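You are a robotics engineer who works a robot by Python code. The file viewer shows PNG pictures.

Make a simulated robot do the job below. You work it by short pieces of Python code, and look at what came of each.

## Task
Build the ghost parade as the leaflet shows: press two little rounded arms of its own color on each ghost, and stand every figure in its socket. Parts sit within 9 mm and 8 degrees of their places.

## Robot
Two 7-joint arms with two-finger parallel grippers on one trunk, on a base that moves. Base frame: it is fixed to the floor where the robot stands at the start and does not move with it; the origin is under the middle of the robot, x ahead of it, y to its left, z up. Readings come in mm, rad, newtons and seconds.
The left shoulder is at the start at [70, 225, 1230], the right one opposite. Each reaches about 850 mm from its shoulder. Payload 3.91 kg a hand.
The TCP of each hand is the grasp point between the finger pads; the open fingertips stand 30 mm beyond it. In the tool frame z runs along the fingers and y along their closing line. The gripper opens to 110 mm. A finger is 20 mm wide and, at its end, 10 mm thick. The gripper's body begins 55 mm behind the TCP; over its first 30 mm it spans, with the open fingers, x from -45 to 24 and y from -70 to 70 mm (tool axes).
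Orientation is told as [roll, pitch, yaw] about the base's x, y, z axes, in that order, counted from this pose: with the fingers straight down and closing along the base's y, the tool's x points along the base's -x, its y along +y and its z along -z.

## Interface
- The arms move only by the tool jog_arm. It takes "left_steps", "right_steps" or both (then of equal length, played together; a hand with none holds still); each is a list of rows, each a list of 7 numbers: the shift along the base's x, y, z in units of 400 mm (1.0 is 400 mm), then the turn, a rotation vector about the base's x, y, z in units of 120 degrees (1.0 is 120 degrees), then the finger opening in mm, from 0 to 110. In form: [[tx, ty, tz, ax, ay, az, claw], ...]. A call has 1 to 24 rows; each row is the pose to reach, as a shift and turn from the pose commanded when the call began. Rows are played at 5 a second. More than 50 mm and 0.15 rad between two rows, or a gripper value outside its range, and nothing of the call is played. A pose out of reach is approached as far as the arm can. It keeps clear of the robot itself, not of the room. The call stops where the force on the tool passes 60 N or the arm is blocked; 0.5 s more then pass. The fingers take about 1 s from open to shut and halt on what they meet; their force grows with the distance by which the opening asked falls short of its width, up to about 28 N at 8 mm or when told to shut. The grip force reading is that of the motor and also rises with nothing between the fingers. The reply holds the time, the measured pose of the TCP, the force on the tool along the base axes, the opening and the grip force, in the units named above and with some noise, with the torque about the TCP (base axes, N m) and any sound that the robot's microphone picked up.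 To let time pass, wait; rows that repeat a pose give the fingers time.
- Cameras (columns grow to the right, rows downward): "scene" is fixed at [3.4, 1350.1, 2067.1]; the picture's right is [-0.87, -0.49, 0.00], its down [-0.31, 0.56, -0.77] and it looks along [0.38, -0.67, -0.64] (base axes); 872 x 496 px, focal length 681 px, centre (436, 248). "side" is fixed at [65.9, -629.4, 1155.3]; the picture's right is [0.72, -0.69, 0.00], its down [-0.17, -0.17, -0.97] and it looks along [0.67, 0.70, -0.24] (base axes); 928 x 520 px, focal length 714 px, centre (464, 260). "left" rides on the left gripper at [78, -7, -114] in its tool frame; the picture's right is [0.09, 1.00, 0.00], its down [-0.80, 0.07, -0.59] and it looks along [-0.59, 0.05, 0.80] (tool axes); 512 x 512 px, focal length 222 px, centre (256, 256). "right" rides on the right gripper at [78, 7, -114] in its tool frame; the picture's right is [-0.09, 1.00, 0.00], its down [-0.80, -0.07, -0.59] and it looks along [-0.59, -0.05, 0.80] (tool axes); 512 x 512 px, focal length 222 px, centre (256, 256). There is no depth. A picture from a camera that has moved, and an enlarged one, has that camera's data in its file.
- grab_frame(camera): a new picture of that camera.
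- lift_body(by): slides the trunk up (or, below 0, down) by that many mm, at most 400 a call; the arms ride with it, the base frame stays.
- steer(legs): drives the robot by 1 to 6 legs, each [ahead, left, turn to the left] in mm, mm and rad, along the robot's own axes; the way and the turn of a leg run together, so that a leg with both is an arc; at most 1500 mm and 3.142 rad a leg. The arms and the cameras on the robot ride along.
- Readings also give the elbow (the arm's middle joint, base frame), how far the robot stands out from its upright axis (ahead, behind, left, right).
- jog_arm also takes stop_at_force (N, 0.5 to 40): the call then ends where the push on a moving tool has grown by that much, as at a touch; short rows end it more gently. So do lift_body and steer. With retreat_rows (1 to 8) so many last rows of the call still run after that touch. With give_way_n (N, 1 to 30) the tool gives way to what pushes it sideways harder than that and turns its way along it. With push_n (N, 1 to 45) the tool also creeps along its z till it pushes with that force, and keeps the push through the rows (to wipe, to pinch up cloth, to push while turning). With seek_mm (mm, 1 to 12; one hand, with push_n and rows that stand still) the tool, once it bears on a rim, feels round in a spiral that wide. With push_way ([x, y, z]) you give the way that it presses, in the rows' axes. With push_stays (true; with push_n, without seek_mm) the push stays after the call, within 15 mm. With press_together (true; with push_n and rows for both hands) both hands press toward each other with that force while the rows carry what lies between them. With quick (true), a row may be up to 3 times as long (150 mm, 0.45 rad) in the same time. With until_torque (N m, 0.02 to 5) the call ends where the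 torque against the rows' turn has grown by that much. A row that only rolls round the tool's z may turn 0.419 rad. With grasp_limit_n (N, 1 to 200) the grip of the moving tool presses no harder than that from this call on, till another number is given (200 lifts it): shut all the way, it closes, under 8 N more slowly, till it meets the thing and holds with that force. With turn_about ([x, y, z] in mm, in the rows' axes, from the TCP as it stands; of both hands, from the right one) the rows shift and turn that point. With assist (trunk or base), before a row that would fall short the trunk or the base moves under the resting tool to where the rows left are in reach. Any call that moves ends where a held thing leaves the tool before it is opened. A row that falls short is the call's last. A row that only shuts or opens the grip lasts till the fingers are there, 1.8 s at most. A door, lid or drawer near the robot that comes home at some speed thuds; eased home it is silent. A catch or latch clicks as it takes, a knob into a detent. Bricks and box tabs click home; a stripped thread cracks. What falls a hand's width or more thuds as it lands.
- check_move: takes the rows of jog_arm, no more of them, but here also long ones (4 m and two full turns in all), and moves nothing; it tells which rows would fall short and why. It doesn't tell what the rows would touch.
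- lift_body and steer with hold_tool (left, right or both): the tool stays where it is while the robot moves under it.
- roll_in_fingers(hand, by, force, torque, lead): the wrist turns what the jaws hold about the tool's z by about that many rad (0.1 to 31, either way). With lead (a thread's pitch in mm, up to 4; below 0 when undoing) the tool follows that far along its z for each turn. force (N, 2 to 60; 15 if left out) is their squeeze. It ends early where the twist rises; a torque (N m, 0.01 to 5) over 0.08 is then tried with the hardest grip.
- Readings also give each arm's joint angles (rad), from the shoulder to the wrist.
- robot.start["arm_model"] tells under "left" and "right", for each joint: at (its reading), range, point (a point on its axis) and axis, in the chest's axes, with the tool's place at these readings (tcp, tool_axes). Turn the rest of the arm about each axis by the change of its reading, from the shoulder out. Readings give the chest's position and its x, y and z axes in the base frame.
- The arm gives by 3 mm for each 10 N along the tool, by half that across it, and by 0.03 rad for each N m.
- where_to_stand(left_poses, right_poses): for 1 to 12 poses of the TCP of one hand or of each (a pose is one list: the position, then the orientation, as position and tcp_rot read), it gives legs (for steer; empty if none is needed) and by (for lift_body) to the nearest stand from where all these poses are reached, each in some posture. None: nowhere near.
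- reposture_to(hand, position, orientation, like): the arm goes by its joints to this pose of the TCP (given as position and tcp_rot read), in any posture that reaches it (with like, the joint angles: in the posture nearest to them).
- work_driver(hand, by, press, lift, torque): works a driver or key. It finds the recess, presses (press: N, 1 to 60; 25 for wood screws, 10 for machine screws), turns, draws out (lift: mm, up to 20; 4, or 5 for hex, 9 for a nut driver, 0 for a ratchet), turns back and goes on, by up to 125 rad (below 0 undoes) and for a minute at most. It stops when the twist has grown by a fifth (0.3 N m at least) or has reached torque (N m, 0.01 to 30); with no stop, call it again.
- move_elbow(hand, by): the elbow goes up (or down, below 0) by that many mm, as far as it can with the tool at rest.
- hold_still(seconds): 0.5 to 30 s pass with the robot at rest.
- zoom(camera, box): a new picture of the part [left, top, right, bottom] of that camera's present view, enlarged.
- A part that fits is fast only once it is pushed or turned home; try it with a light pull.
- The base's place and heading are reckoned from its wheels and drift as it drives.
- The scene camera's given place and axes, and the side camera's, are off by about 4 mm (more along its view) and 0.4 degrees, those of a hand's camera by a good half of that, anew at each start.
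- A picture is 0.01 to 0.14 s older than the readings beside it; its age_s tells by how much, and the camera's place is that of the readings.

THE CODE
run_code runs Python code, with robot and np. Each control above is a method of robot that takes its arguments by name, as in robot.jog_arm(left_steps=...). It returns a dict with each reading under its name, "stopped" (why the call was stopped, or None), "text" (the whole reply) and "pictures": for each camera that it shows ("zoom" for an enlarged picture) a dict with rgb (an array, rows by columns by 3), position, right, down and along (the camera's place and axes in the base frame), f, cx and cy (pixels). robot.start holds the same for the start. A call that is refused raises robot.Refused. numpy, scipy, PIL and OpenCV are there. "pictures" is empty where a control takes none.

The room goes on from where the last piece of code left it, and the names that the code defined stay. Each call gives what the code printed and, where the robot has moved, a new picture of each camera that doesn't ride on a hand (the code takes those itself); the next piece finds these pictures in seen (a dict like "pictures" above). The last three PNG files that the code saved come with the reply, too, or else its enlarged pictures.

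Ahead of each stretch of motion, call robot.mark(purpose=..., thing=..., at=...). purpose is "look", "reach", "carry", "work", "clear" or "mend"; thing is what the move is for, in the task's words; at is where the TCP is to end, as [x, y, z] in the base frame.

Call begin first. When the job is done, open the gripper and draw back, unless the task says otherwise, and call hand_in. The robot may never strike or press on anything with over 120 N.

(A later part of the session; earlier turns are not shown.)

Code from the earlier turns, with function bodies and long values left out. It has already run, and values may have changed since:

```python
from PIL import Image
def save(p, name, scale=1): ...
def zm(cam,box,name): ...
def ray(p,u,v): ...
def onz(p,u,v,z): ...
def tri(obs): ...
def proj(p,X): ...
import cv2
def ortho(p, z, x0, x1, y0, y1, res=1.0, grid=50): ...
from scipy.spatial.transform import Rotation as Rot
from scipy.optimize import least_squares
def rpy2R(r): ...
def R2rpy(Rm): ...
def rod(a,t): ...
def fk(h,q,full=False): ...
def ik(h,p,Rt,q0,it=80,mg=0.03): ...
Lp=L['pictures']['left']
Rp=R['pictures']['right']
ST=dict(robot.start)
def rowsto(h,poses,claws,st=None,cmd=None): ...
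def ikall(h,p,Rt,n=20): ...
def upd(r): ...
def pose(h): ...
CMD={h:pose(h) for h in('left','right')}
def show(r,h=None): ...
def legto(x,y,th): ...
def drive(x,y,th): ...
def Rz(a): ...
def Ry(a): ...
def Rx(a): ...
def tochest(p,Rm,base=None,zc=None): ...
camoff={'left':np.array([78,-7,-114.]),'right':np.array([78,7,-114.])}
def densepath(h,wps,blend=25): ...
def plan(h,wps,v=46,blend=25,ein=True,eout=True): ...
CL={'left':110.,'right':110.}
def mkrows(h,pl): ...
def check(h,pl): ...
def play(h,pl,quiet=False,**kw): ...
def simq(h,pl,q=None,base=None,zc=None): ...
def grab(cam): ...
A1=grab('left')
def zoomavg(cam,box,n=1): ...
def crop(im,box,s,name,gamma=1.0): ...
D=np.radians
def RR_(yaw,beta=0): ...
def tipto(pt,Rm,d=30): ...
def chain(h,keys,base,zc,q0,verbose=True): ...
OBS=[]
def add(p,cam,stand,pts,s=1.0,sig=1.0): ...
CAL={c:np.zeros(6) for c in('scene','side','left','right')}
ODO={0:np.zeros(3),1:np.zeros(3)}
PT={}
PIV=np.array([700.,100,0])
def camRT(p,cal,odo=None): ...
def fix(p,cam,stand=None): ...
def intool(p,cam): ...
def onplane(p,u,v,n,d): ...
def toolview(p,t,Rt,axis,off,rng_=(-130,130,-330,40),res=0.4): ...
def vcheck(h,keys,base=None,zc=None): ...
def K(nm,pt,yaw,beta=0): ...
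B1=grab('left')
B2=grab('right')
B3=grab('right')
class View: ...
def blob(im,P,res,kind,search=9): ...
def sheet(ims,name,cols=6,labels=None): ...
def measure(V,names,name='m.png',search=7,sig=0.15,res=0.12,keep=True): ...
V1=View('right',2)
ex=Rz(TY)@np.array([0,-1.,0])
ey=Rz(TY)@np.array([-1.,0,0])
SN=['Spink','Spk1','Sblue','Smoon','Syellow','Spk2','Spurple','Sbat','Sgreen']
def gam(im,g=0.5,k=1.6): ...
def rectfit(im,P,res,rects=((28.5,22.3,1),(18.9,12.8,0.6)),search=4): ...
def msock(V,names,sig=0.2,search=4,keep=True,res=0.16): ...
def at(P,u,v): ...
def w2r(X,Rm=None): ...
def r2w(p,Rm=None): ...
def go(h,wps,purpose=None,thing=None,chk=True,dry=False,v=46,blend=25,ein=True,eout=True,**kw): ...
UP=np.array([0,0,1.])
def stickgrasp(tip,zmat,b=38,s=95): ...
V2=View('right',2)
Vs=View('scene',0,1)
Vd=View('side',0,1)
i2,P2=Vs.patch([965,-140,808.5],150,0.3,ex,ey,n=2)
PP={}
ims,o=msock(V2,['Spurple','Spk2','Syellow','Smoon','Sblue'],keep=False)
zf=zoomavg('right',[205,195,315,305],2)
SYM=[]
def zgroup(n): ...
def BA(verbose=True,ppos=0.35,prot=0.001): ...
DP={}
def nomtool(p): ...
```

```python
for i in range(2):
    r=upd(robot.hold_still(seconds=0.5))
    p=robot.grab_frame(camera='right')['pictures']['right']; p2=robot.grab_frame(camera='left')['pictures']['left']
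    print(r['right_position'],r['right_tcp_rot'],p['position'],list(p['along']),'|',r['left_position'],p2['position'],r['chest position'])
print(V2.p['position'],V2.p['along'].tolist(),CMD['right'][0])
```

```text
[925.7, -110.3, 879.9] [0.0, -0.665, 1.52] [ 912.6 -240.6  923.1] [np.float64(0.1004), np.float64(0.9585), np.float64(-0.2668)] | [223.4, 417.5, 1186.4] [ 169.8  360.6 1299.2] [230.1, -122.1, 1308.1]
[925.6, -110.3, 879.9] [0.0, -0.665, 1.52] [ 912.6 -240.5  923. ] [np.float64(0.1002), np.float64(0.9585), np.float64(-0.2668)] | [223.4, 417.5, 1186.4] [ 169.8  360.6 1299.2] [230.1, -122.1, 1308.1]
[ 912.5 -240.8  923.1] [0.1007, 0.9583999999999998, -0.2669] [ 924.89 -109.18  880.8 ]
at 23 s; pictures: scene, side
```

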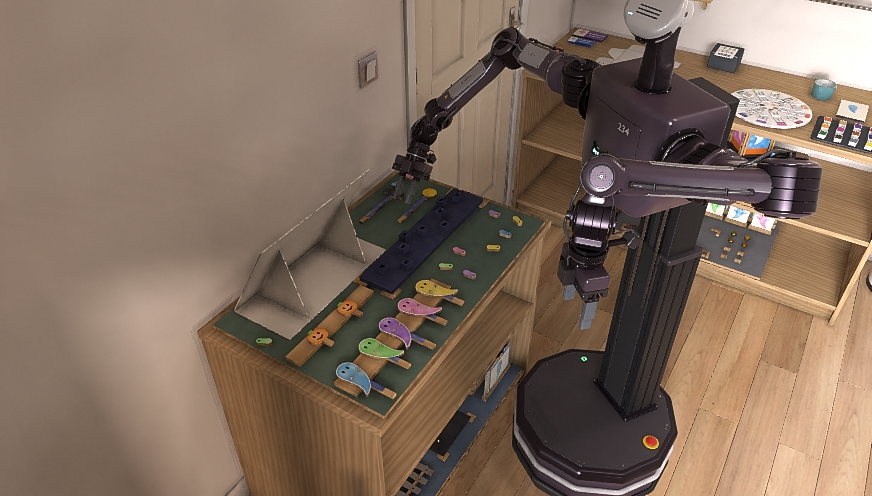

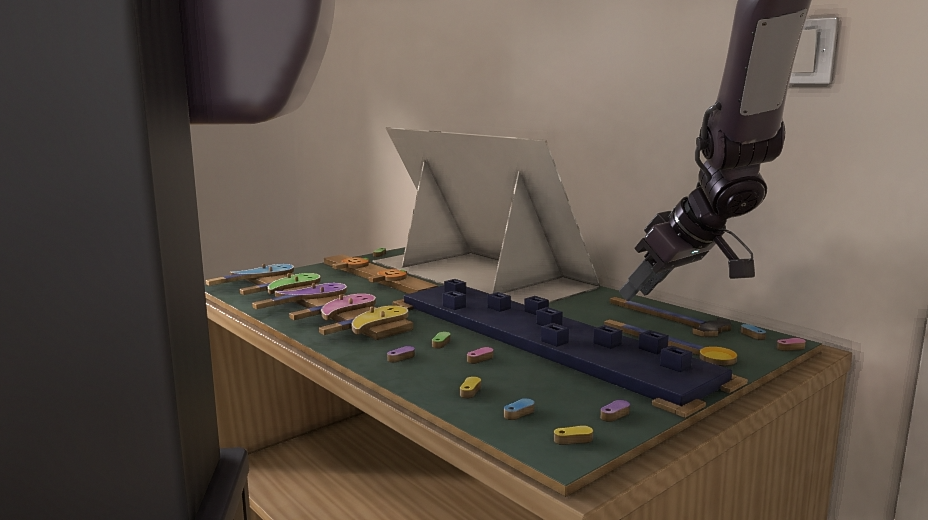

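```python
def avgnom(ps,cam):
    Rm=Rot.from_matrix([nomtool(p)[1] for p in ps]).mean().as_matrix(); return camoff[cam].copy(),Rm
TOOLC={'right':avgnom([Rp,B2,B3,V2.p],'right'),'left':avgnom([Lp,A1,B1],'left')}
SYM[:]=[('right',zf,(109,86),(334,68),30,0.15),('right',V2.p,(103,309),(394,293),-65,0.25),('right',V2.p,(165,305.5),(325,297),-65,0.25),
        ('left',A1,(111,295.5),(396.5,312),-65,0.25),('left',A1,(179,299.5),(335.5,308.5),-65,0.25)]
BA(ppos=0.7)
def toolcam(p,cam):
    c,Rc=TOOLC[cam]; cal=CAL[cam]; c=c+Rc@cal[:3]; Rc=Rc@Rot.from_rotvec(cal[3:]).as_matrix()
    q=dict(p); q.update(position=c,right=Rc[:,0],down=Rc[:,1],along=Rc[:,2]); return q
for cam,p,u1,u2,z,sg in SYM: print(cam,[onz(toolcam(p,cam),*u,z) for u in(u1,u2)])
def resect(V,pts,ppos=1.5,prot=0.0015,sig=0.2,verbose=True):
    """true world pose of the TCP from landmarks seen in view V. pts: list of (X_world, uv)"""
    cal=CAL[V.cam]; odo=ODO[V.stand]
    X=np.array([a for a,b in pts]); uv=np.array([b for a,b in pts]); p=V.p
    def f(d):
        c,Rc=camRT(p,cal+d,odo); e=(X-c)@Rc
        return np.r_[((e[:,:2]/e[:,2:]*p['f']+[p['cx'],p['cy']]-uv)/sig).ravel(),d[:3]/ppos,d[3:]/prot]
    r=least_squares(f,np.zeros(6),x_scale=[1,1,1,.002,.002,.002],loss='soft_l1',f_scale=2)
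    c,Rc=camRT(p,cal+r.x,odo); q=toolcam(p,V.cam); Rtc=np.array([q['right'],q['down'],q['along']]).T
    Rt=Rc@Rtc.T; t=c-Rt@q['position']
    if verbose: print('resect d',r.x[:3],np.degrees(r.x[3:]),'rms',np.sqrt((r.fun[:-6]**2).mean()).round(2),'tcp',t,'cmd',r2w(CMD[V.cam][0]),'read',r2w(pose(V.cam)[0]),'rot vs cmd',np.degrees(Rot.from_matrix(Rt@r2w(*CMD[V.cam])[1].T).as_rotvec()))
    return t,Rt
def vobs(V): return [(PT[o[3]],(o[4],o[5])) for o in OBS if o[0] is V.p and o[3] in PT]
t,Rt=resect(V2,vobs(V2))
print({k:PT[k] for k in('m2Tip','m2B','aTip','aB','Smoon','Sbat')})
```

```text
scene [ 1.74  0.69 -4.73] [0.39 0.06 0.23] +- [2.93 1.99 4.05] [0.05 0.09 0.08]
side [-3.59  3.28 -5.89] [0.14 0.18 0.07] +- [1.99 1.54 2.38] [0.04 0.11 0.04]
left [ 1.08 -0.19 -1.24] [ 0.02 -0.03  0.33] +- [0.41 1.72 1.73] [0.18 0.15 0.1 ]
right [1.14 0.3  0.83] [-0.24 -0.14 -0.35] +- [0.57 1.25 1.6 ] [0.08 0.1  0.07]
odo 1 [5.24 0.25] 0.26
odo 2 [-0.96  0.23] 0.16
rms 0.82 worst [('right', 'pieL', 3.6), ('right', 'pieR', 3.5), ('right', 'Spk2', 2.9), ('right', 'yeL', 2.3), ('right', 'yellowA', 2.3)]
z {'S': 840.82, 'T': 810.96, 'E': 822.63, 'H': 812.13}
  view left [-0.03 -0.01 -0.01] [ 0. -0.  0.]
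  view left [-0.  0. -0.] [-0. -0.  0.]
  view right [-0.26  0.07 -0.17] [-0.   -0.02 -0.01]
  view right [ 0.17 -0.09  0.22] [0. 0. 0.]
right [array([  9.6 , -18.13,  30.  ]), array([ 9.75, 15.98, 30.  ])]
right [array([ 23.27, -48.1 , -65.  ]), array([ 23.52,  46.11, -65.  ])]
right [array([ 23.37, -26.79, -65.  ]), array([ 23.37,  25.04, -65.  ])]
left [array([ 22.67, -47.85, -65.  ]), array([ 22.24,  47.6 , -65.  ])]
left [array([ 22.54, -26.33, -65.  ]), array([ 22.32,  26.04, -65.  ])]
resect d [ 0.21 -0.03  0.44] [0.05 0.01 0.04] rms 0.46 tcp [ 925.47 -108.28  881.4 ] cmd [ 924.52 -108.32  880.8 ] read [ 925.23 -109.44  879.9 ] rot vs cmd [ 0.11  0.06 -0.11]
{'m2Tip': array([914.97, -56.47, 810.88]), 'm2B': array([913.93, -86.18, 810.9 ]), 'aTip': array([1016.68,    4.13,  811.08]), 'aB': array([1015.33,  -25.64,  811.11]), 'Smoon': array([846.59,  23.58, 840.88]), 'Sbat': array([ 836.58, -180.67,  840.75])}
at 23 s; pictures: none, as the robot has not moved
```

```python
OBS[:]=[o for o in OBS if not(o[0] is Rp and o[3] in('pieL','pieR','yeL','yeR'))]
import inspect,time
t0=time.time()
for i in range(3): BA(False,ppos=0.7)
BA(ppos=0.7); print(time.time()-t0)
for cam,p,u1,u2,z,sg in SYM: print(cam,[onz(toolcam(p,cam),*u,z) for u in(u1,u2)])
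for V in (V1,V2):
    c,Rc=camRT(V.p,CAL['right']+DP[id(V.p)],ODO[2]); q=dict(V.p); q.update(position=c,right=Rc[:,0],down=Rc[:,1],along=Rc[:,2])
    print([(o[3],(proj(q,PT[o[3]])-o[4:6]).round(2).tolist()) for o in OBS if o[0] is V.p])
t,Rt=resect(V2,vobs(V2))
```

```text
scene [ 1.89  0.31 -2.29] [ 0.33  0.06 -0.  ] +- [3.03 1.91 3.82] [0.04 0.09 0.08]
side [-3.37  0.28 -2.39] [-0.01  0.03  0.11] +- [1.99 1.44 2.23] [0.03 0.11 0.03]
left [ 1.23 -0.94 -0.84] [0.08 0.05 0.17] +- [0.4  1.75 1.63] [0.18 0.15 0.08]
right [2.13 1.08 2.04] [-0.11 -0.15 -0.2 ] +- [0.36 1.24 1.43] [0.08 0.1  0.07]
odo 1 [1.05 2.5 ] 0.16
odo 2 [-1.54  1.7 ] 0.42
rms 0.5 worst [('right', 'Spk2', 2.0), ('right', 'yellowB', 1.2), ('right', 'purpleA', 1.2), ('left', 'yellowA', 1.1), ('scene', 'gtL', 1.1)]
z {'S': 840.86, 'T': 810.69, 'E': 822.74, 'H': 812.71}
  view left [ 0.19 -0.08 -0.02] [0.   0.01 0.02]
  view left [-0.01  0.01 -0.01] [-0.  0.  0.]
  view right [-0.87  0.29 -0.22] [-0.   -0.02 -0.03]
  view right [ 0.69 -0.74  0.59] [0.02 0.01 0.05]
1.7455477714538574
right [array([  8.87, -17.04,  30.  ]), array([ 8.93, 16.9 , 30.  ])]
right [array([ 22.88, -46.43, -65.  ]), array([ 22.74,  46.5 , -65.  ])]
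right [array([ 22.89, -25.47, -65.  ]), array([ 22.67,  25.66, -65.  ])]
left [array([ 23.88, -46.92, -65.  ]), array([ 23.8 ,  46.93, -65.  ])]
left [array([ 23.83, -25.74, -65.  ]), array([ 23.81,  25.75, -65.  ])]
[('yeL', [-0.01, 0.02]), ('yeR', [0.0, 0.0]), ('pieL', [0.02, 0.0]), ('pieR', [-0.01, 0.0]), ('pueL', [-0.02, -0.0]), ('pueR', [-0.01, -0.01]), ('geL', [-0.03, 0.0]), ('geR', [-0.03, -0.01]), ('beL', [-0.01, 0.02]), ('beR', [-0.03, 0.03]), ('pinkA', [0.06, -0.02]), ('purpleA', [0.02, 0.0]), ('greenA', [0.07, 0.01]), ('Spink', [0.18, -0.07]), ('Spk1', [-0.13, -0.03]), ('Sblue', [-0.09, -0.06]), ('Smoon', [-0.08, -0.03]), ('Syellow', [-0.08, 0.06]), ('Spk2', [-0.27, -0.29]), ('Spurple', [-0.0, 0.17]), ('mTip', [-0.0, 0.01]), ('aTip', [0.07, 0.02]), ('mB', [0.01, 0.03]), ('aB', [0.11, 0.07])]
[('m2Tip', [-0.01, -0.01]), ('m2B', [-0.03, -0.04]), ('aTip', [0.03, -0.02]), ('aB', [0.03, -0.07]), ('Spurple', [0.03, 0.02]), ('Spk2', [-0.18, 0.12]), ('Syellow', [0.2, -0.01]), ('Smoon', [0.08, 0.05]), ('Sblue', [-0.03, 0.1])]
resect d [ 0.75 -0.8   0.6 ] [ 0.   -0.    0.06] rms 0.37 tcp [ 925.28 -105.74  880.76] cmd [ 924.87 -105.83  880.8 ] read [ 925.59 -106.95  879.9 ] rot vs cmd [ 0.16  0.07 -0.13]
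at 23 s; pictures: none, as the robot has not moved
```

```python
d=PT['Spink']-PT['Spurple']; TY=np.arctan2(-d[0],d[1]); TYD=np.degrees(TY); print('table yaw',TYD)
ex=Rz(TY)@np.array([0,-1.,0]); ey=Rz(TY)@np.array([-1.,0,0])
ZM=802.7
def stickgrasp(tip,zmat,dy=0,b=38,s=95):
    Rg=RR_(90+TYD+dy,-b); t=np.r_[tip[:2],zmat+10*np.sin(D(b))]+Rz(D(dy))@ex*s
    return t-30*Rg[:,2],Rg
pg,Rg=stickgrasp(PT['m2Tip'],ZM,0.82)
print(pg)
r=go('right',[(pg+[0,0,22],Rg,30,20),(pg+[0,0,5],Rg,30)],'reach','moon')
Vd=View('side',0,1); t=Vd.tile(pg+[0,0,-15],50); save(t,'m1.png',1.5)
V3=View('right',2); save(V3.p,'a.png',2)
```

```text
table yaw -2.5727987013966533
[ 910.01 -166.75  832.5 ]
t=24.9 stopped=None
 right: p=[909.9, -172.6, 837.2] rot=[0.006, -0.667, 1.526] F=[1.0, -0.3, -0.9] M=[-0.01, 0.02, 0.0] open=31.1 grip=0.0
   q=[1.215, 1.475, -2.306, 1.22, 0.133, 0.637, 1.175] elbow=[703.0, -357.7, 1283.2]
  EXTRA: ["right joints allow a turn about the tool's z of: [1.92, -4.189]"]
at 25 s; pictures: scene, side, m1.png, a.png
```

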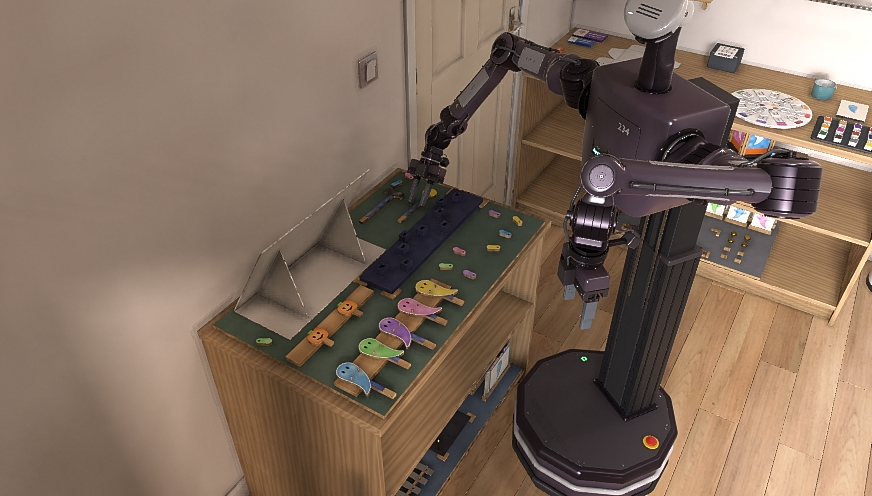

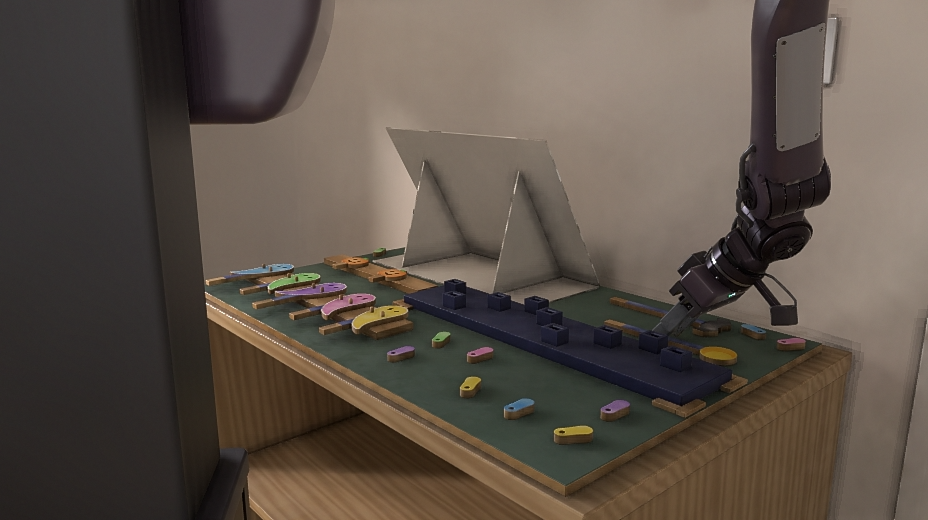

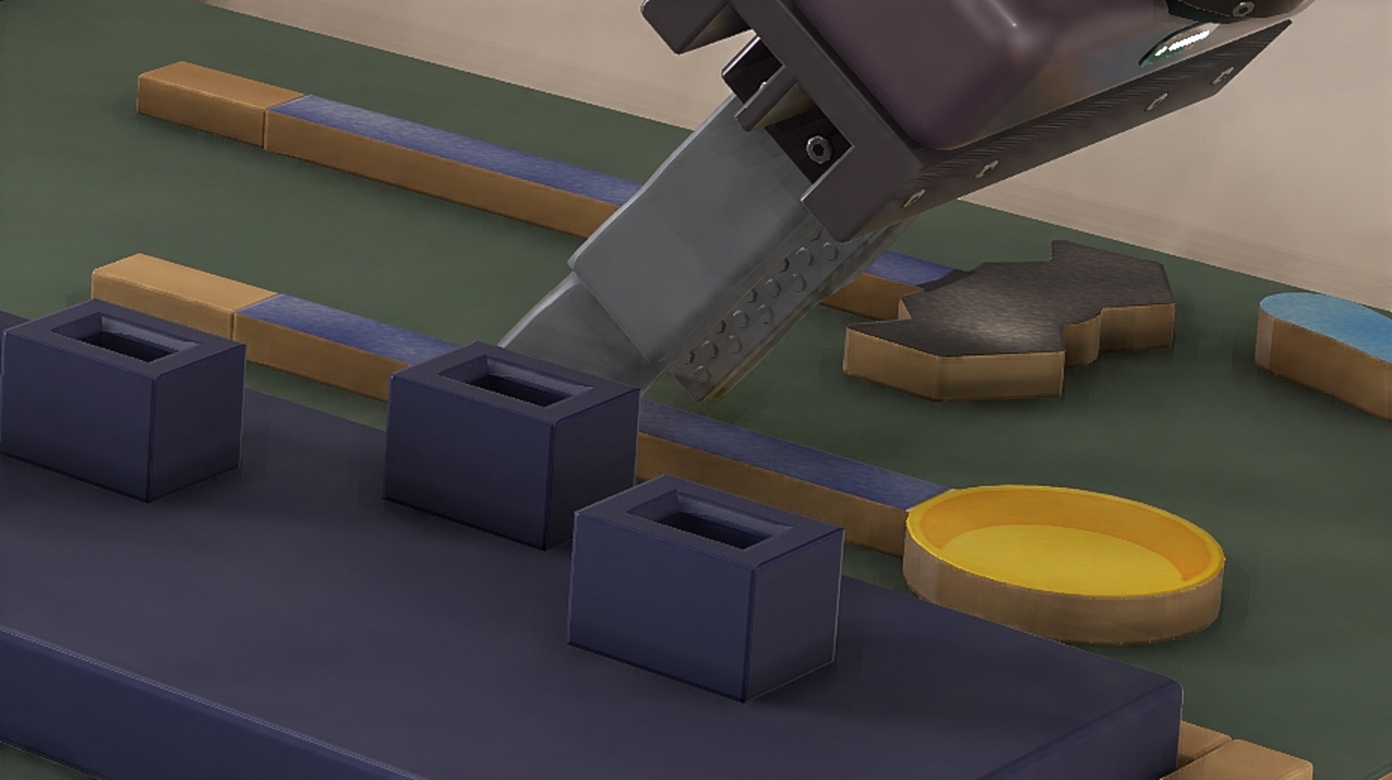

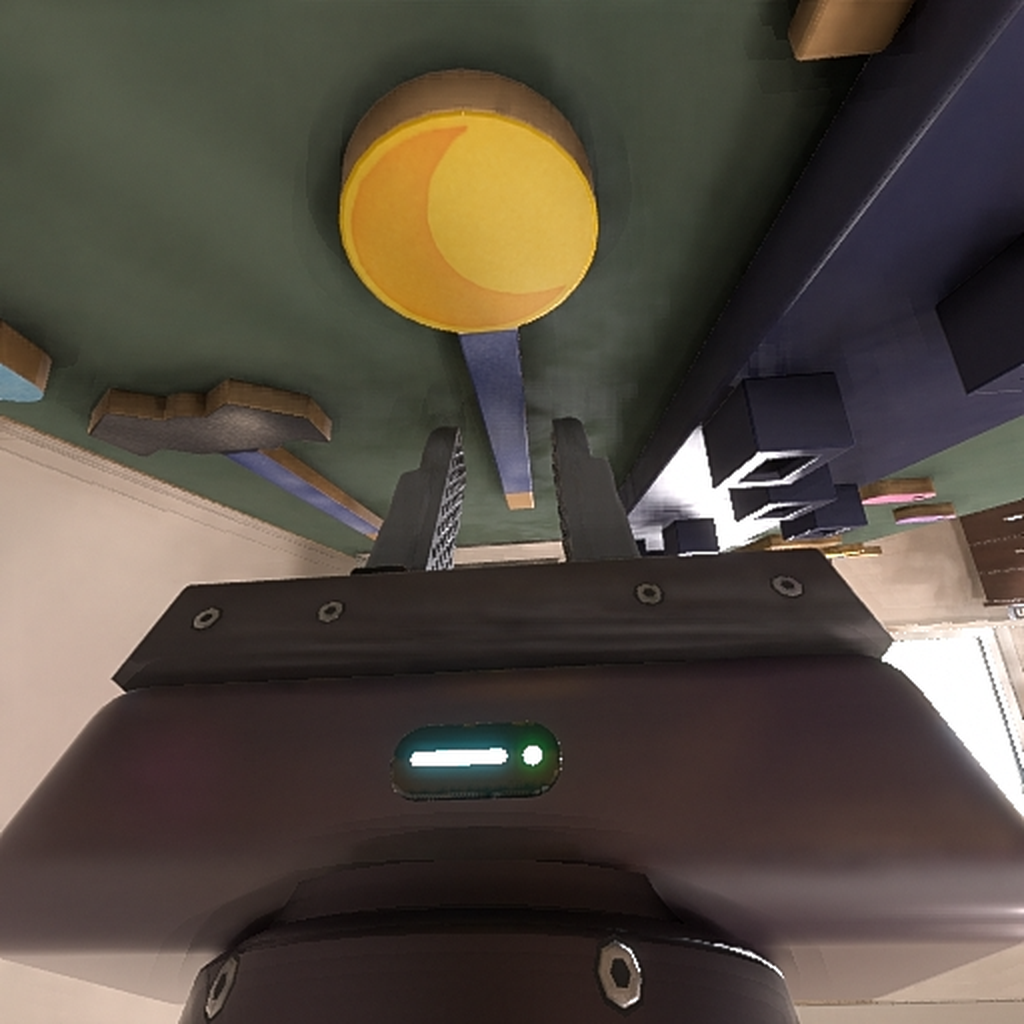

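```python
def rel(h,offs,claw=None,**kw):
    p,Rm=CMD[h]; cl=claw if isinstance(claw,(list,tuple)) else [CL[h] if claw is None else claw]*len(offs)
    return play(h,[(p+np.array(o,float),Rm,c) for o,c in zip(offs,cl)],**kw)
def camtcp(h,p=None):
    p=p or robot.grab_frame(camera=h)['pictures'][h]
    c,Rc=camRT(p,np.zeros(6)); Rt=Rc@TOOLC[h][1].T; return c-Rt@TOOLC[h][0],Rt
print('cmd',CMD['right'][0],'cam',camtcp('right')[0])
c0=CMD['right']
robot.mark(purpose='reach',thing='moon',at=[float(x) for x in w2r(pg)])
r=rel('right',[[0,0,-1.3*i] for i in range(1,8)],stop_at_force=3)
print('cam',camtcp('right')[0])
```

```text
cmd [ 909.58 -169.99  837.5 ] cam [ 909.25 -171.44  838.76]
!! off/stop: want [ 909.58 -169.99  828.4 ]
t=26.8 stopped=stopped in row 7 (right hand): the force on the tool changed by as much as was asked; the commanded pose now lies on the row's line, as far along as the tool got
 right: p=[910.1, -171.5, 831.1] rot=[0.004, -0.664, 1.527] F=[0.2, -0.3, 1.2] M=[0.0, -0.07, -0.01] open=31.0 grip=0.1
   q=[1.094, 1.466, -2.183, 1.206, 0.129, 0.637, 1.169] elbow=[705.5, -357.1, 1276.3]
  EXTRA: ["right joints allow a turn about the tool's z of: [1.92, -4.189]", "stopped in row 7 (right hand): the force on the tool changed by as much as was asked; the commanded pose now lies on the row's line, as far along as the tool got"]
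cam [ 909.84 -170.4   831.43]
at 27 s; pictures: scene, side
```

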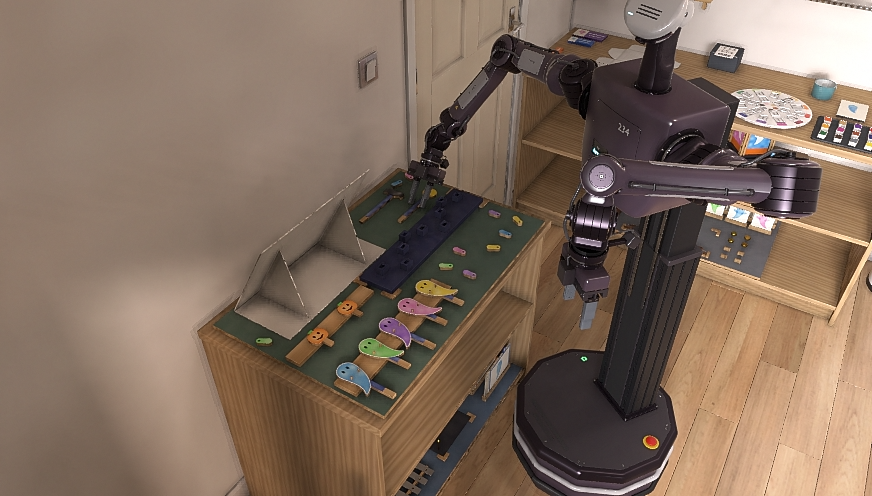

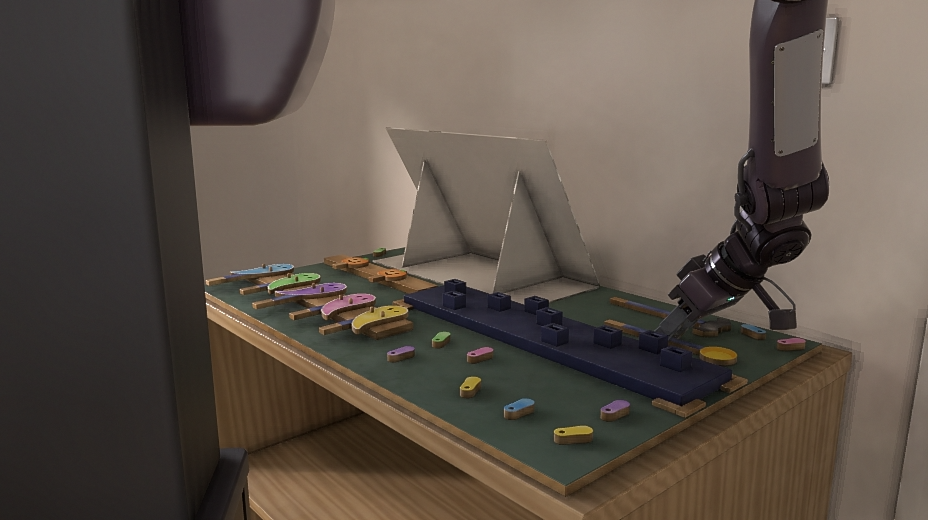

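```python
def online(P,x):
    best=None
    for a,b in zip(P[:-1],P[1:]):
        d=b-a; L2=d@d
        if L2<1e-9: continue
        u=np.clip((x-a)@d/L2,-1,1); y=a+u*d; e=np.linalg.norm(x-y)+max(0,-u)*np.sqrt(L2)*0.5
        if best is None or e<best[0]: best=(e,y)
    return P[-1] if best is None else best[1]
def estpos(h): return (pose(h)[0]+camtcp(h)[0])/2
def play(h,pl,quiet=False,**kw):
    k=int(np.ceil(len(pl)/22)) if len(pl)>24 else 1
    for ch in np.array_split(np.arange(len(pl)),k):
        sub=[pl[i] for i in ch]; c0=CMD[h]
        r=upd(robot.jog_arm(**{h+'_steps':mkrows(h,sub)},**kw))
        CL[h]=sub[-1][2]; pm,Rm=pose(h)
        if r['stopped']:
            P=[c0[0]]+[s[0] for s in sub]; y=online(P,estpos(h))
            i=int(np.argmin([np.linalg.norm(s[0]-y) for s in sub]))
            CMD[h]=(y,sub[i][1]) if (np.linalg.norm(y-pm)<4 and Rot.from_matrix(Rm@sub[i][1].T).magnitude()<0.03) else (pm,Rm)
            break
        elif 'push_n' in kw: CMD[h]=(estpos(h),sub[-1][1].copy())
        elif np.linalg.norm(pm-sub[-1][0])>7:
            CMD[h]=(pm,Rm); print('!! OFF: want',sub[-1][0]); break
        else: CMD[h]=(sub[-1][0].copy(),sub[-1][1].copy())
    if not quiet: show(r,h)
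    return r
def show(r,h=None):
    s=f"t={ST['clock']} stopped={(r.get('stopped') or '')[:110]}"
    for hh in ([h] if h else ['left','right']):
        s+=f"\n {hh}: p={ST[hh+'_position']} rot={ST[hh+'_tcp_rot']} F={ST[hh+'_contact_force']} M={ST[hh+'_moment']} open={ST[hh+'_opening']} grip={ST[hh+'_grip_force']} cmd={CMD[hh][0]}\n   q={ST[hh+'_joint angles']} elbow={ST[hh+'_elbow']}"
    known=('clock','left_','right_','trunk travel','robot x','stands out','chest ','left joints allow','right joints allow','stopped in row')
    ex_=[l for l in r['text'].split('\n') if not l.startswith(known)]
    print(s)
    if ex_: print('  EXTRA:',ex_)
CMD['right']=(np.r_[c0[0][:2],831.1],c0[1])
r=rel('right',[[0,0,0.7],[0,0,0.7]],[30,0])
V3=View('right',2)
t=V3.tile(PT['m2Tip']+ex*40,30,2); save(t,'m1.png',2)
Vd=View('side',0,1); Vs=View('scene',0,1)
ims=[]
for V in(Vs,Vd):
    im,P=V.patch(PT['m2Tip']+ex*15,25,0.125,ex,ey,n=2)
    for q in(80,320): cv2.drawMarker(im,(q,200),(255,255,0),0,8,1)
    ims.append(im)
sheet(ims,'m2.png')
```

```text
t=27.7 stopped=
 right: p=[909.4, -173.2, 832.9] rot=[0.008, -0.666, 1.524] F=[0.3, 0.6, -0.1] M=[0.03, -0.01, -0.01] open=12.5 grip=27.6 cmd=[ 909.58 -169.99  831.8 ]
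   q=[1.098, 1.468, -2.183, 1.206, 0.124, 0.639, 1.166] elbow=[707.0, -357.7, 1280.2]
at 28 s; pictures: scene, side, m1.png, m2.png
```

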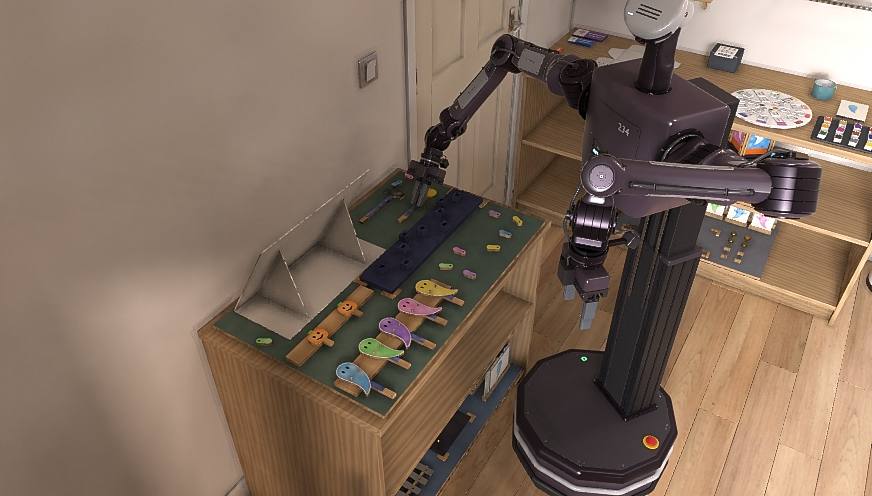

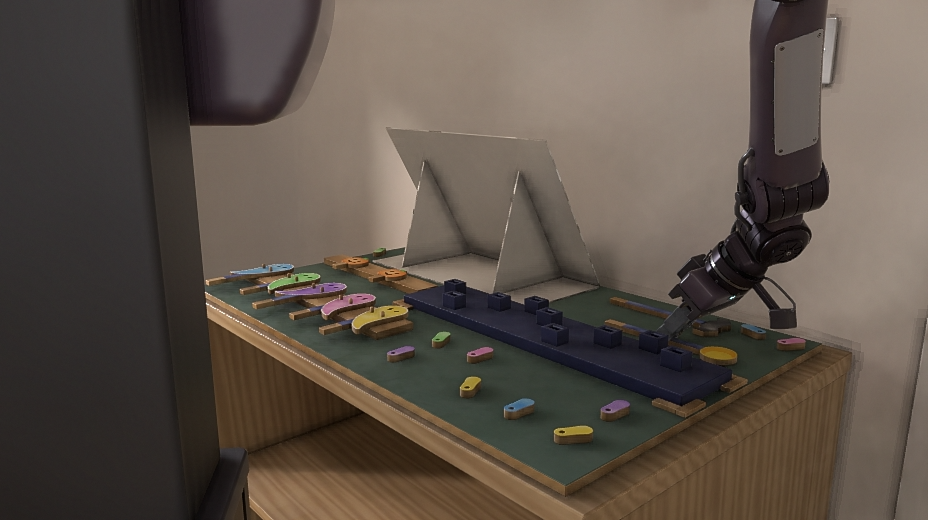

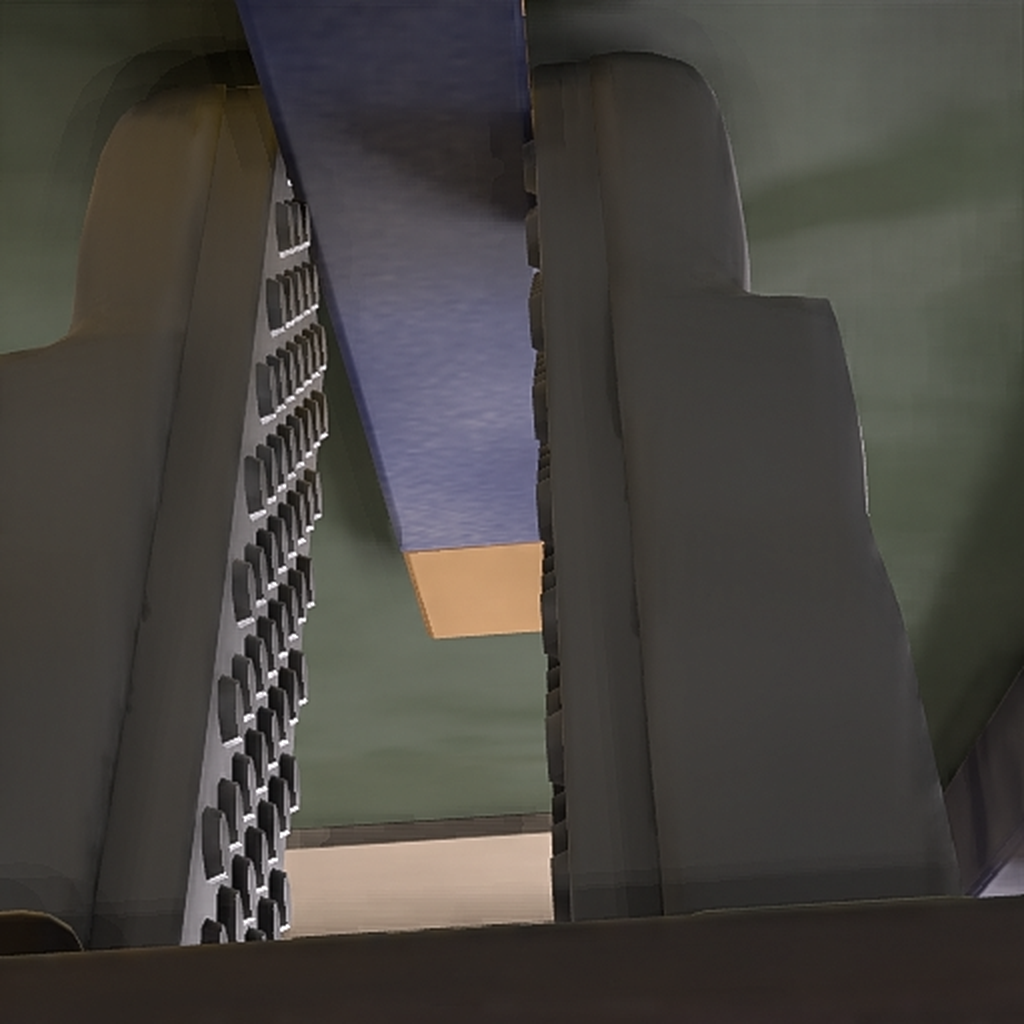

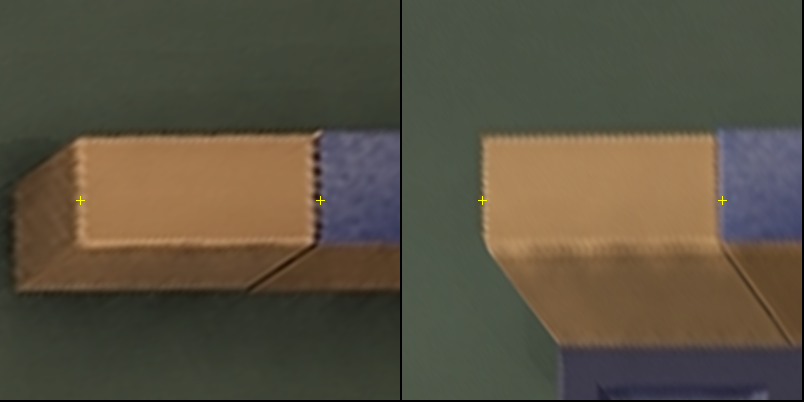

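```python
RT=Rz(TY)
def boxpts(lo,hi,step=10):
    g=[np.linspace(a,b,max(2,int(np.ceil((b-a)/step))+1)) for a,b in zip(lo,hi)]
    P=np.stack(np.meshgrid(*g,indexing='ij'),-1).reshape(-1,3)
    on=np.any(np.isclose(P,lo)|np.isclose(P,hi),1); return P[on]
def cylpts(r,z0,z1): return np.array([[r*np.cos(a),r*np.sin(a),z] for a in np.linspace(0,6.283,20) for z in np.linspace(z0,z1,4)])
BODY=np.vstack([boxpts([-24,-58,-102],[24,58,-55]),boxpts([-46,-20,-102],[-24,20,-60]),cylpts(38,-150,-102),boxpts([72,-24,-152],[112,24,-106]),boxpts([36,-8,-138],[75,8,-122])])
def fingers(op): return np.vstack([boxpts([-10,op/2,0],[10,op/2+10,30],5),boxpts([-10,-op/2-10,0],[10,-op/2,30],5),boxpts([-12,op/2,-55],[12,op/2+15,0],6),boxpts([-12,-op/2-15,-55],[12,-op/2,0],6)])
OB={}
def addbox(n,c,half,Rm=None): OB[n]=(np.array(c,float),np.array(half,float),RT if Rm is None else Rm)
addbox('cab',[819,150,401],[283,458,401.5])
addbox('wall',[1108+100+2,-218,1000],[100,3000,2000])
addbox('switch',[1105,-218,1194],[10,45,45])
c=(PT['Spink']+PT['Sgreen'])/2
addbox('plate',[*(PT['Syellow'][:2]+[-9,0]),811.7],[55,255,9])
for k in SN: addbox(k,PT[k]-[0,0,10],[11.2,14.3,10])
lt=(np.array([921.5,76.5,1066.5])+np.array([940,493,1066.5]))/2; lb=np.array([1074,279,805])
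u=(lt-lb); Lh=np.linalg.norm(u); u/=Lh; v=-ex; v=v-u*(u@v); v/=np.linalg.norm(v)
addbox('leaf',(lt+lb)/2,[2,210,Lh/2+1],np.array([np.cross(v,u),v,u]).T)
addbox('braceL',[985,408,870],[70,2,70]); addbox('braceR',[974,158,870],[70,2,70])
addbox('braceL2',[970,409,960],[25,2,45]); addbox('braceR2',[958,159,960],[25,2,45])
addbox('lying',[650,350,817],[82,215,15]); addbox('pumpkins',[825,405,812],[42,150,11])
def bdist(P,o):
    c,hf,Rm=o; d=np.abs((P-c)@Rm)-hf
    return np.linalg.norm(np.maximum(d,0),axis=1)+np.minimum(d.max(1),0)
HELD={'left':None,'right':None}
def clear(h,pl,lim=30,base=None,zc=None,q0=None):
    q=np.array(ST[h+'_joint angles'] if q0 is None else q0); out={}
    if base is None: C=np.array(ST['chest axes']).T; c=np.array(ST['chest position'])
    else: C=Rz(base[2]); c=np.array([base[0],base[1],zc])+C@np.array([9,0,0])
    for i,(p,Rm,op) in enumerate(pl):
        q,e=ik(h,*tochest(p,Rm,base,zc),q,mg=0.005,it=30); _,_,J,A=fk(h,q,True); J=np.array([r2w(x) for x in J@C.T+c]); A=A@C.T
        X,Rw=r2w(p,Rm)
        parts={'fing':(fingers(max(op,ST[h+'_opening'] if HELD[h] is not None and op==0 else 0))@Rw.T+X,0),'body':(BODY@Rw.T+X,0),
               'wrist':(np.vstack([J[5]+A[5]*s for s in(-12,0,12)]+[J[4]+A[4]*s for s in(-12,0,12)]+[(J[4]+J[5])/2]),42),
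               'fore':(np.linspace(J[3],J[4],12),48),'upper':(np.linspace(J[2],J[3],8),62)}
        if HELD[h] is not None: parts['held']=(HELD[h]@Rw.T+X,0)
        for pn,(P,rad) in parts.items():
            for on,o in OB.items():
                d=bdist(P,o).min()-rad
                if d<lim and d<out.get((pn,on),(1e9,))[0]: out[pn,on]=(round(float(d)),i)
    print('  rows',len(pl),'clear:',{f'{a}-{b}':v for (a,b),v in sorted(out.items(),key=lambda x:x[1])},'q_end',q)
def dry(h,wps,lim=30,**kw):
    pl=go(h,wps,dry=True,**kw); clear(h,pl,lim); return pl
# object frame: x = face normal, z = up the stick, origin = middle of the tenon's end
def objR(face,up): face=np.array(face,float); up=np.array(up,float); return np.array([face,np.cross(up,face),up]).T
RSTAND=objR(RT@[-1,0,0],UP)
def setgrip(h,o,Ro,pts,tcp=None):
    X,Rw=tcp or r2w(*CMD[h]); GR[h]=(Rw.T@(o-X),Rw.T@Ro); HELD[h]=pts@GR[h][1].T+GR[h][0]
def objpose(h,o,Ro):
    a,Ra=GR[h]; Rw=Ro@Ra.T; return o-Rw@a,Rw
GR={}
MOON=np.vstack([boxpts([-4,-7,0],[4,7,155]),boxpts([-4,-23,155],[4,23,200])])
o=PT['m2Tip']+[1.3,0,-4]; Ro=objR(UP,Rg[:,1]*0+np.cross(Rg[:,1],UP)*np.sign(np.cross(Rg[:,1],UP)@ex))
setgrip('right',o,Ro,MOON); print(GR['right'][0],Ro[:,2])
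tc=toolcam(t,'right'); a,Ra=GR['right']
print('pred',proj(tc,a+Ra@[4,7,0])*2,proj(tc,a+Ra@[4,-7,0])*2,proj(tc,a+Ra@[4,7,30])*2,proj(tc,a+Ra@[4,-7,30])*2)
def slerp(Ra,Rb,u): return Rot.from_rotvec(Rot.from_matrix(Rb@Ra.T).as_rotvec()*u).as_matrix()@Ra
X0,Rw0=r2w(*CMD['right'])
ph,Rh=objpose('right',PT['Smoon']+[0,0,10],RSTAND); print(ph)
wp=[(X0+[0,0,60],Rw0,0,30),(ph+[10,-40,40],slerp(Rw0,Rh,0.85),0,40),(ph,Rh,0)]
pl=dry('right',wp)
```

```text
[-73.98  -1.3   89.68] [-0.03 -1.    0.  ]
pred [566.41 643.92] [418.39 653.75] [555.82 553.25] [388.64 564.66]
[820.04  26.16 964.36]
18 every row is in reach
  rows 18 clear: {'held-Smoon': (10, 17), 'fing-cab': (22, 0), 'held-cab': (22, 0), 'held-Syellow': (26, 9)} q_end [ 1.68  0.75 -2.3   1.84 -1.46 -0.87  0.71]
at 28 s; pictures: scene, side
```

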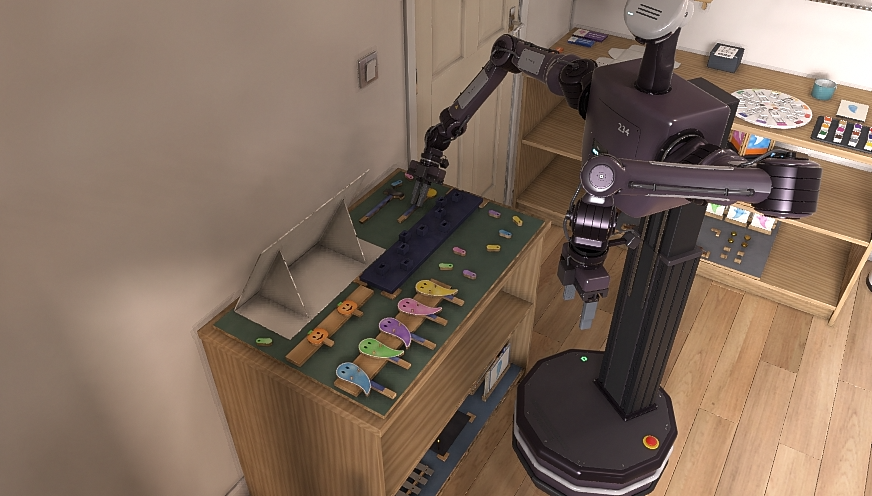

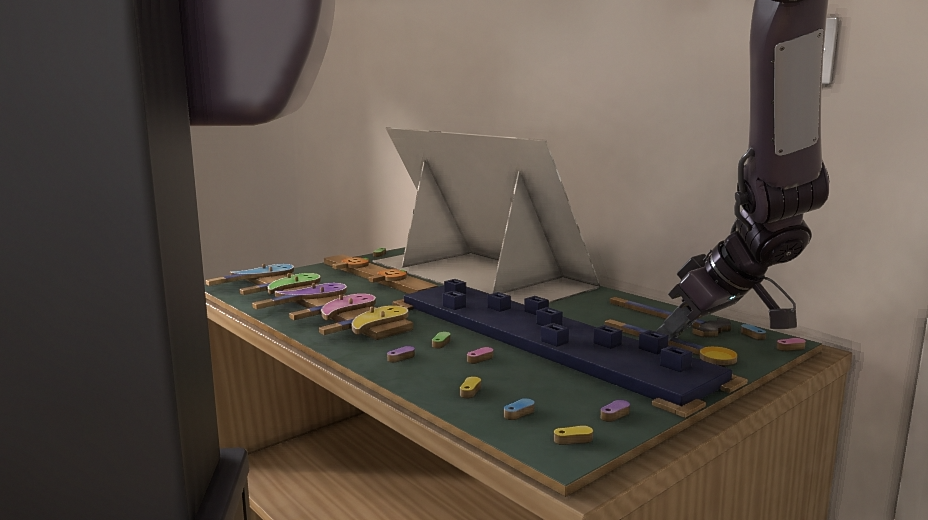

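```python
def refinegrip(h,tile,corr,axes=(0,1)):
    """shift the in-hand pose (object axes) so that object points project to the seen pixels"""
    tc=toolcam(tile,h); a,Ra=GR[h]
    def f(d):
        v=np.zeros(3); v[list(axes)]=d
        return np.concatenate([proj(tc,a+Ra@(np.array(P,float)+v))-np.array(uv) for P,uv in corr])
    r=least_squares(f,np.zeros(len(axes))); v=np.zeros(3); v[list(axes)]=r.x
    GR[h]=(a+Ra@v,Ra); HELD[h]=HELD[h]+Ra@v; print('grip shift',v,'res',r.fun.round(1),'->',GR[h][0])
refinegrip('right',t,[([4,-6.9,0],(216.5,319.5)),([4,-7,30],(201,276))])
ph,Rh=objpose('right',PT['Smoon']+[0,0,10],RSTAND)
wp=[(X0+[0,0,60],Rw0,0,30),(ph+[10,-40,40],slerp(Rw0,Rh,0.85),0,40),(ph,Rh,0)]
r=go('right',wp,'carry','moon')
def overlay(V,h,sock,rad=22,world=True,hw=6.9):
    X,Rw=r2w(*CMD[h]); a,Ra=GR[h]; o=X+Rw@a; Ro=Rw@Ra
    t=V.tile(PT[sock]+[0,0,8],rad,2); q=V.tcal(t); im=cv2.resize(gam(t['rgb'],0.6,1.35),None,fx=1.5,fy=1.5,interpolation=cv2.INTER_CUBIC)
    def mk(uv,c): cv2.drawMarker(im,(int(round(uv[0]*1.5-.5)),int(round(uv[1]*1.5-.5))),c,0,9,1)
    for sx in(-1,1):
        for sy in(-1,1):
            mk(proj(q,PT[sock]+RT@[sx*11.15,sy*14.25,0]),(255,0,0))
            for z in(0,30):
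                P=np.array([sx*4,sy*hw,z])
                mk(proj(toolcam(t,h),a+Ra@P) if V.cam==h else proj(q,o+Ro@P),(0,255,0))
    return im,t
V4=View('right',2); Vd=View('side',0,1); Vs=View('scene',0,1)
TL={}
for V,n in((V4,'m1.png'),(Vd,'m2.png'),(Vs,'m3.png')):
    im,TL[V.cam]=overlay(V,'right','Smoon'); Image.fromarray(im).save(n)
```

```text
grip shift [-1.17  1.25  0.  ] res [-0.5  0.9  0.4 -0.8] -> [-73.26  -0.05  90.6 ]
t=31.8 stopped=
 right: p=[821.0, 24.3, 965.3] rot=[-0.001, 0.906, 3.09] F=[0.0, -1.0, -0.3] M=[0.01, 0.04, 0.01] open=12.5 grip=28.3 cmd=[819.92  24.88 964.36]
   q=[1.679, 0.768, -2.293, 1.862, -1.468, -0.887, 0.716] elbow=[742.0, -148.6, 1321.6]
at 32 s; pictures: scene, side, m1.png, m2.png, m3.png
```

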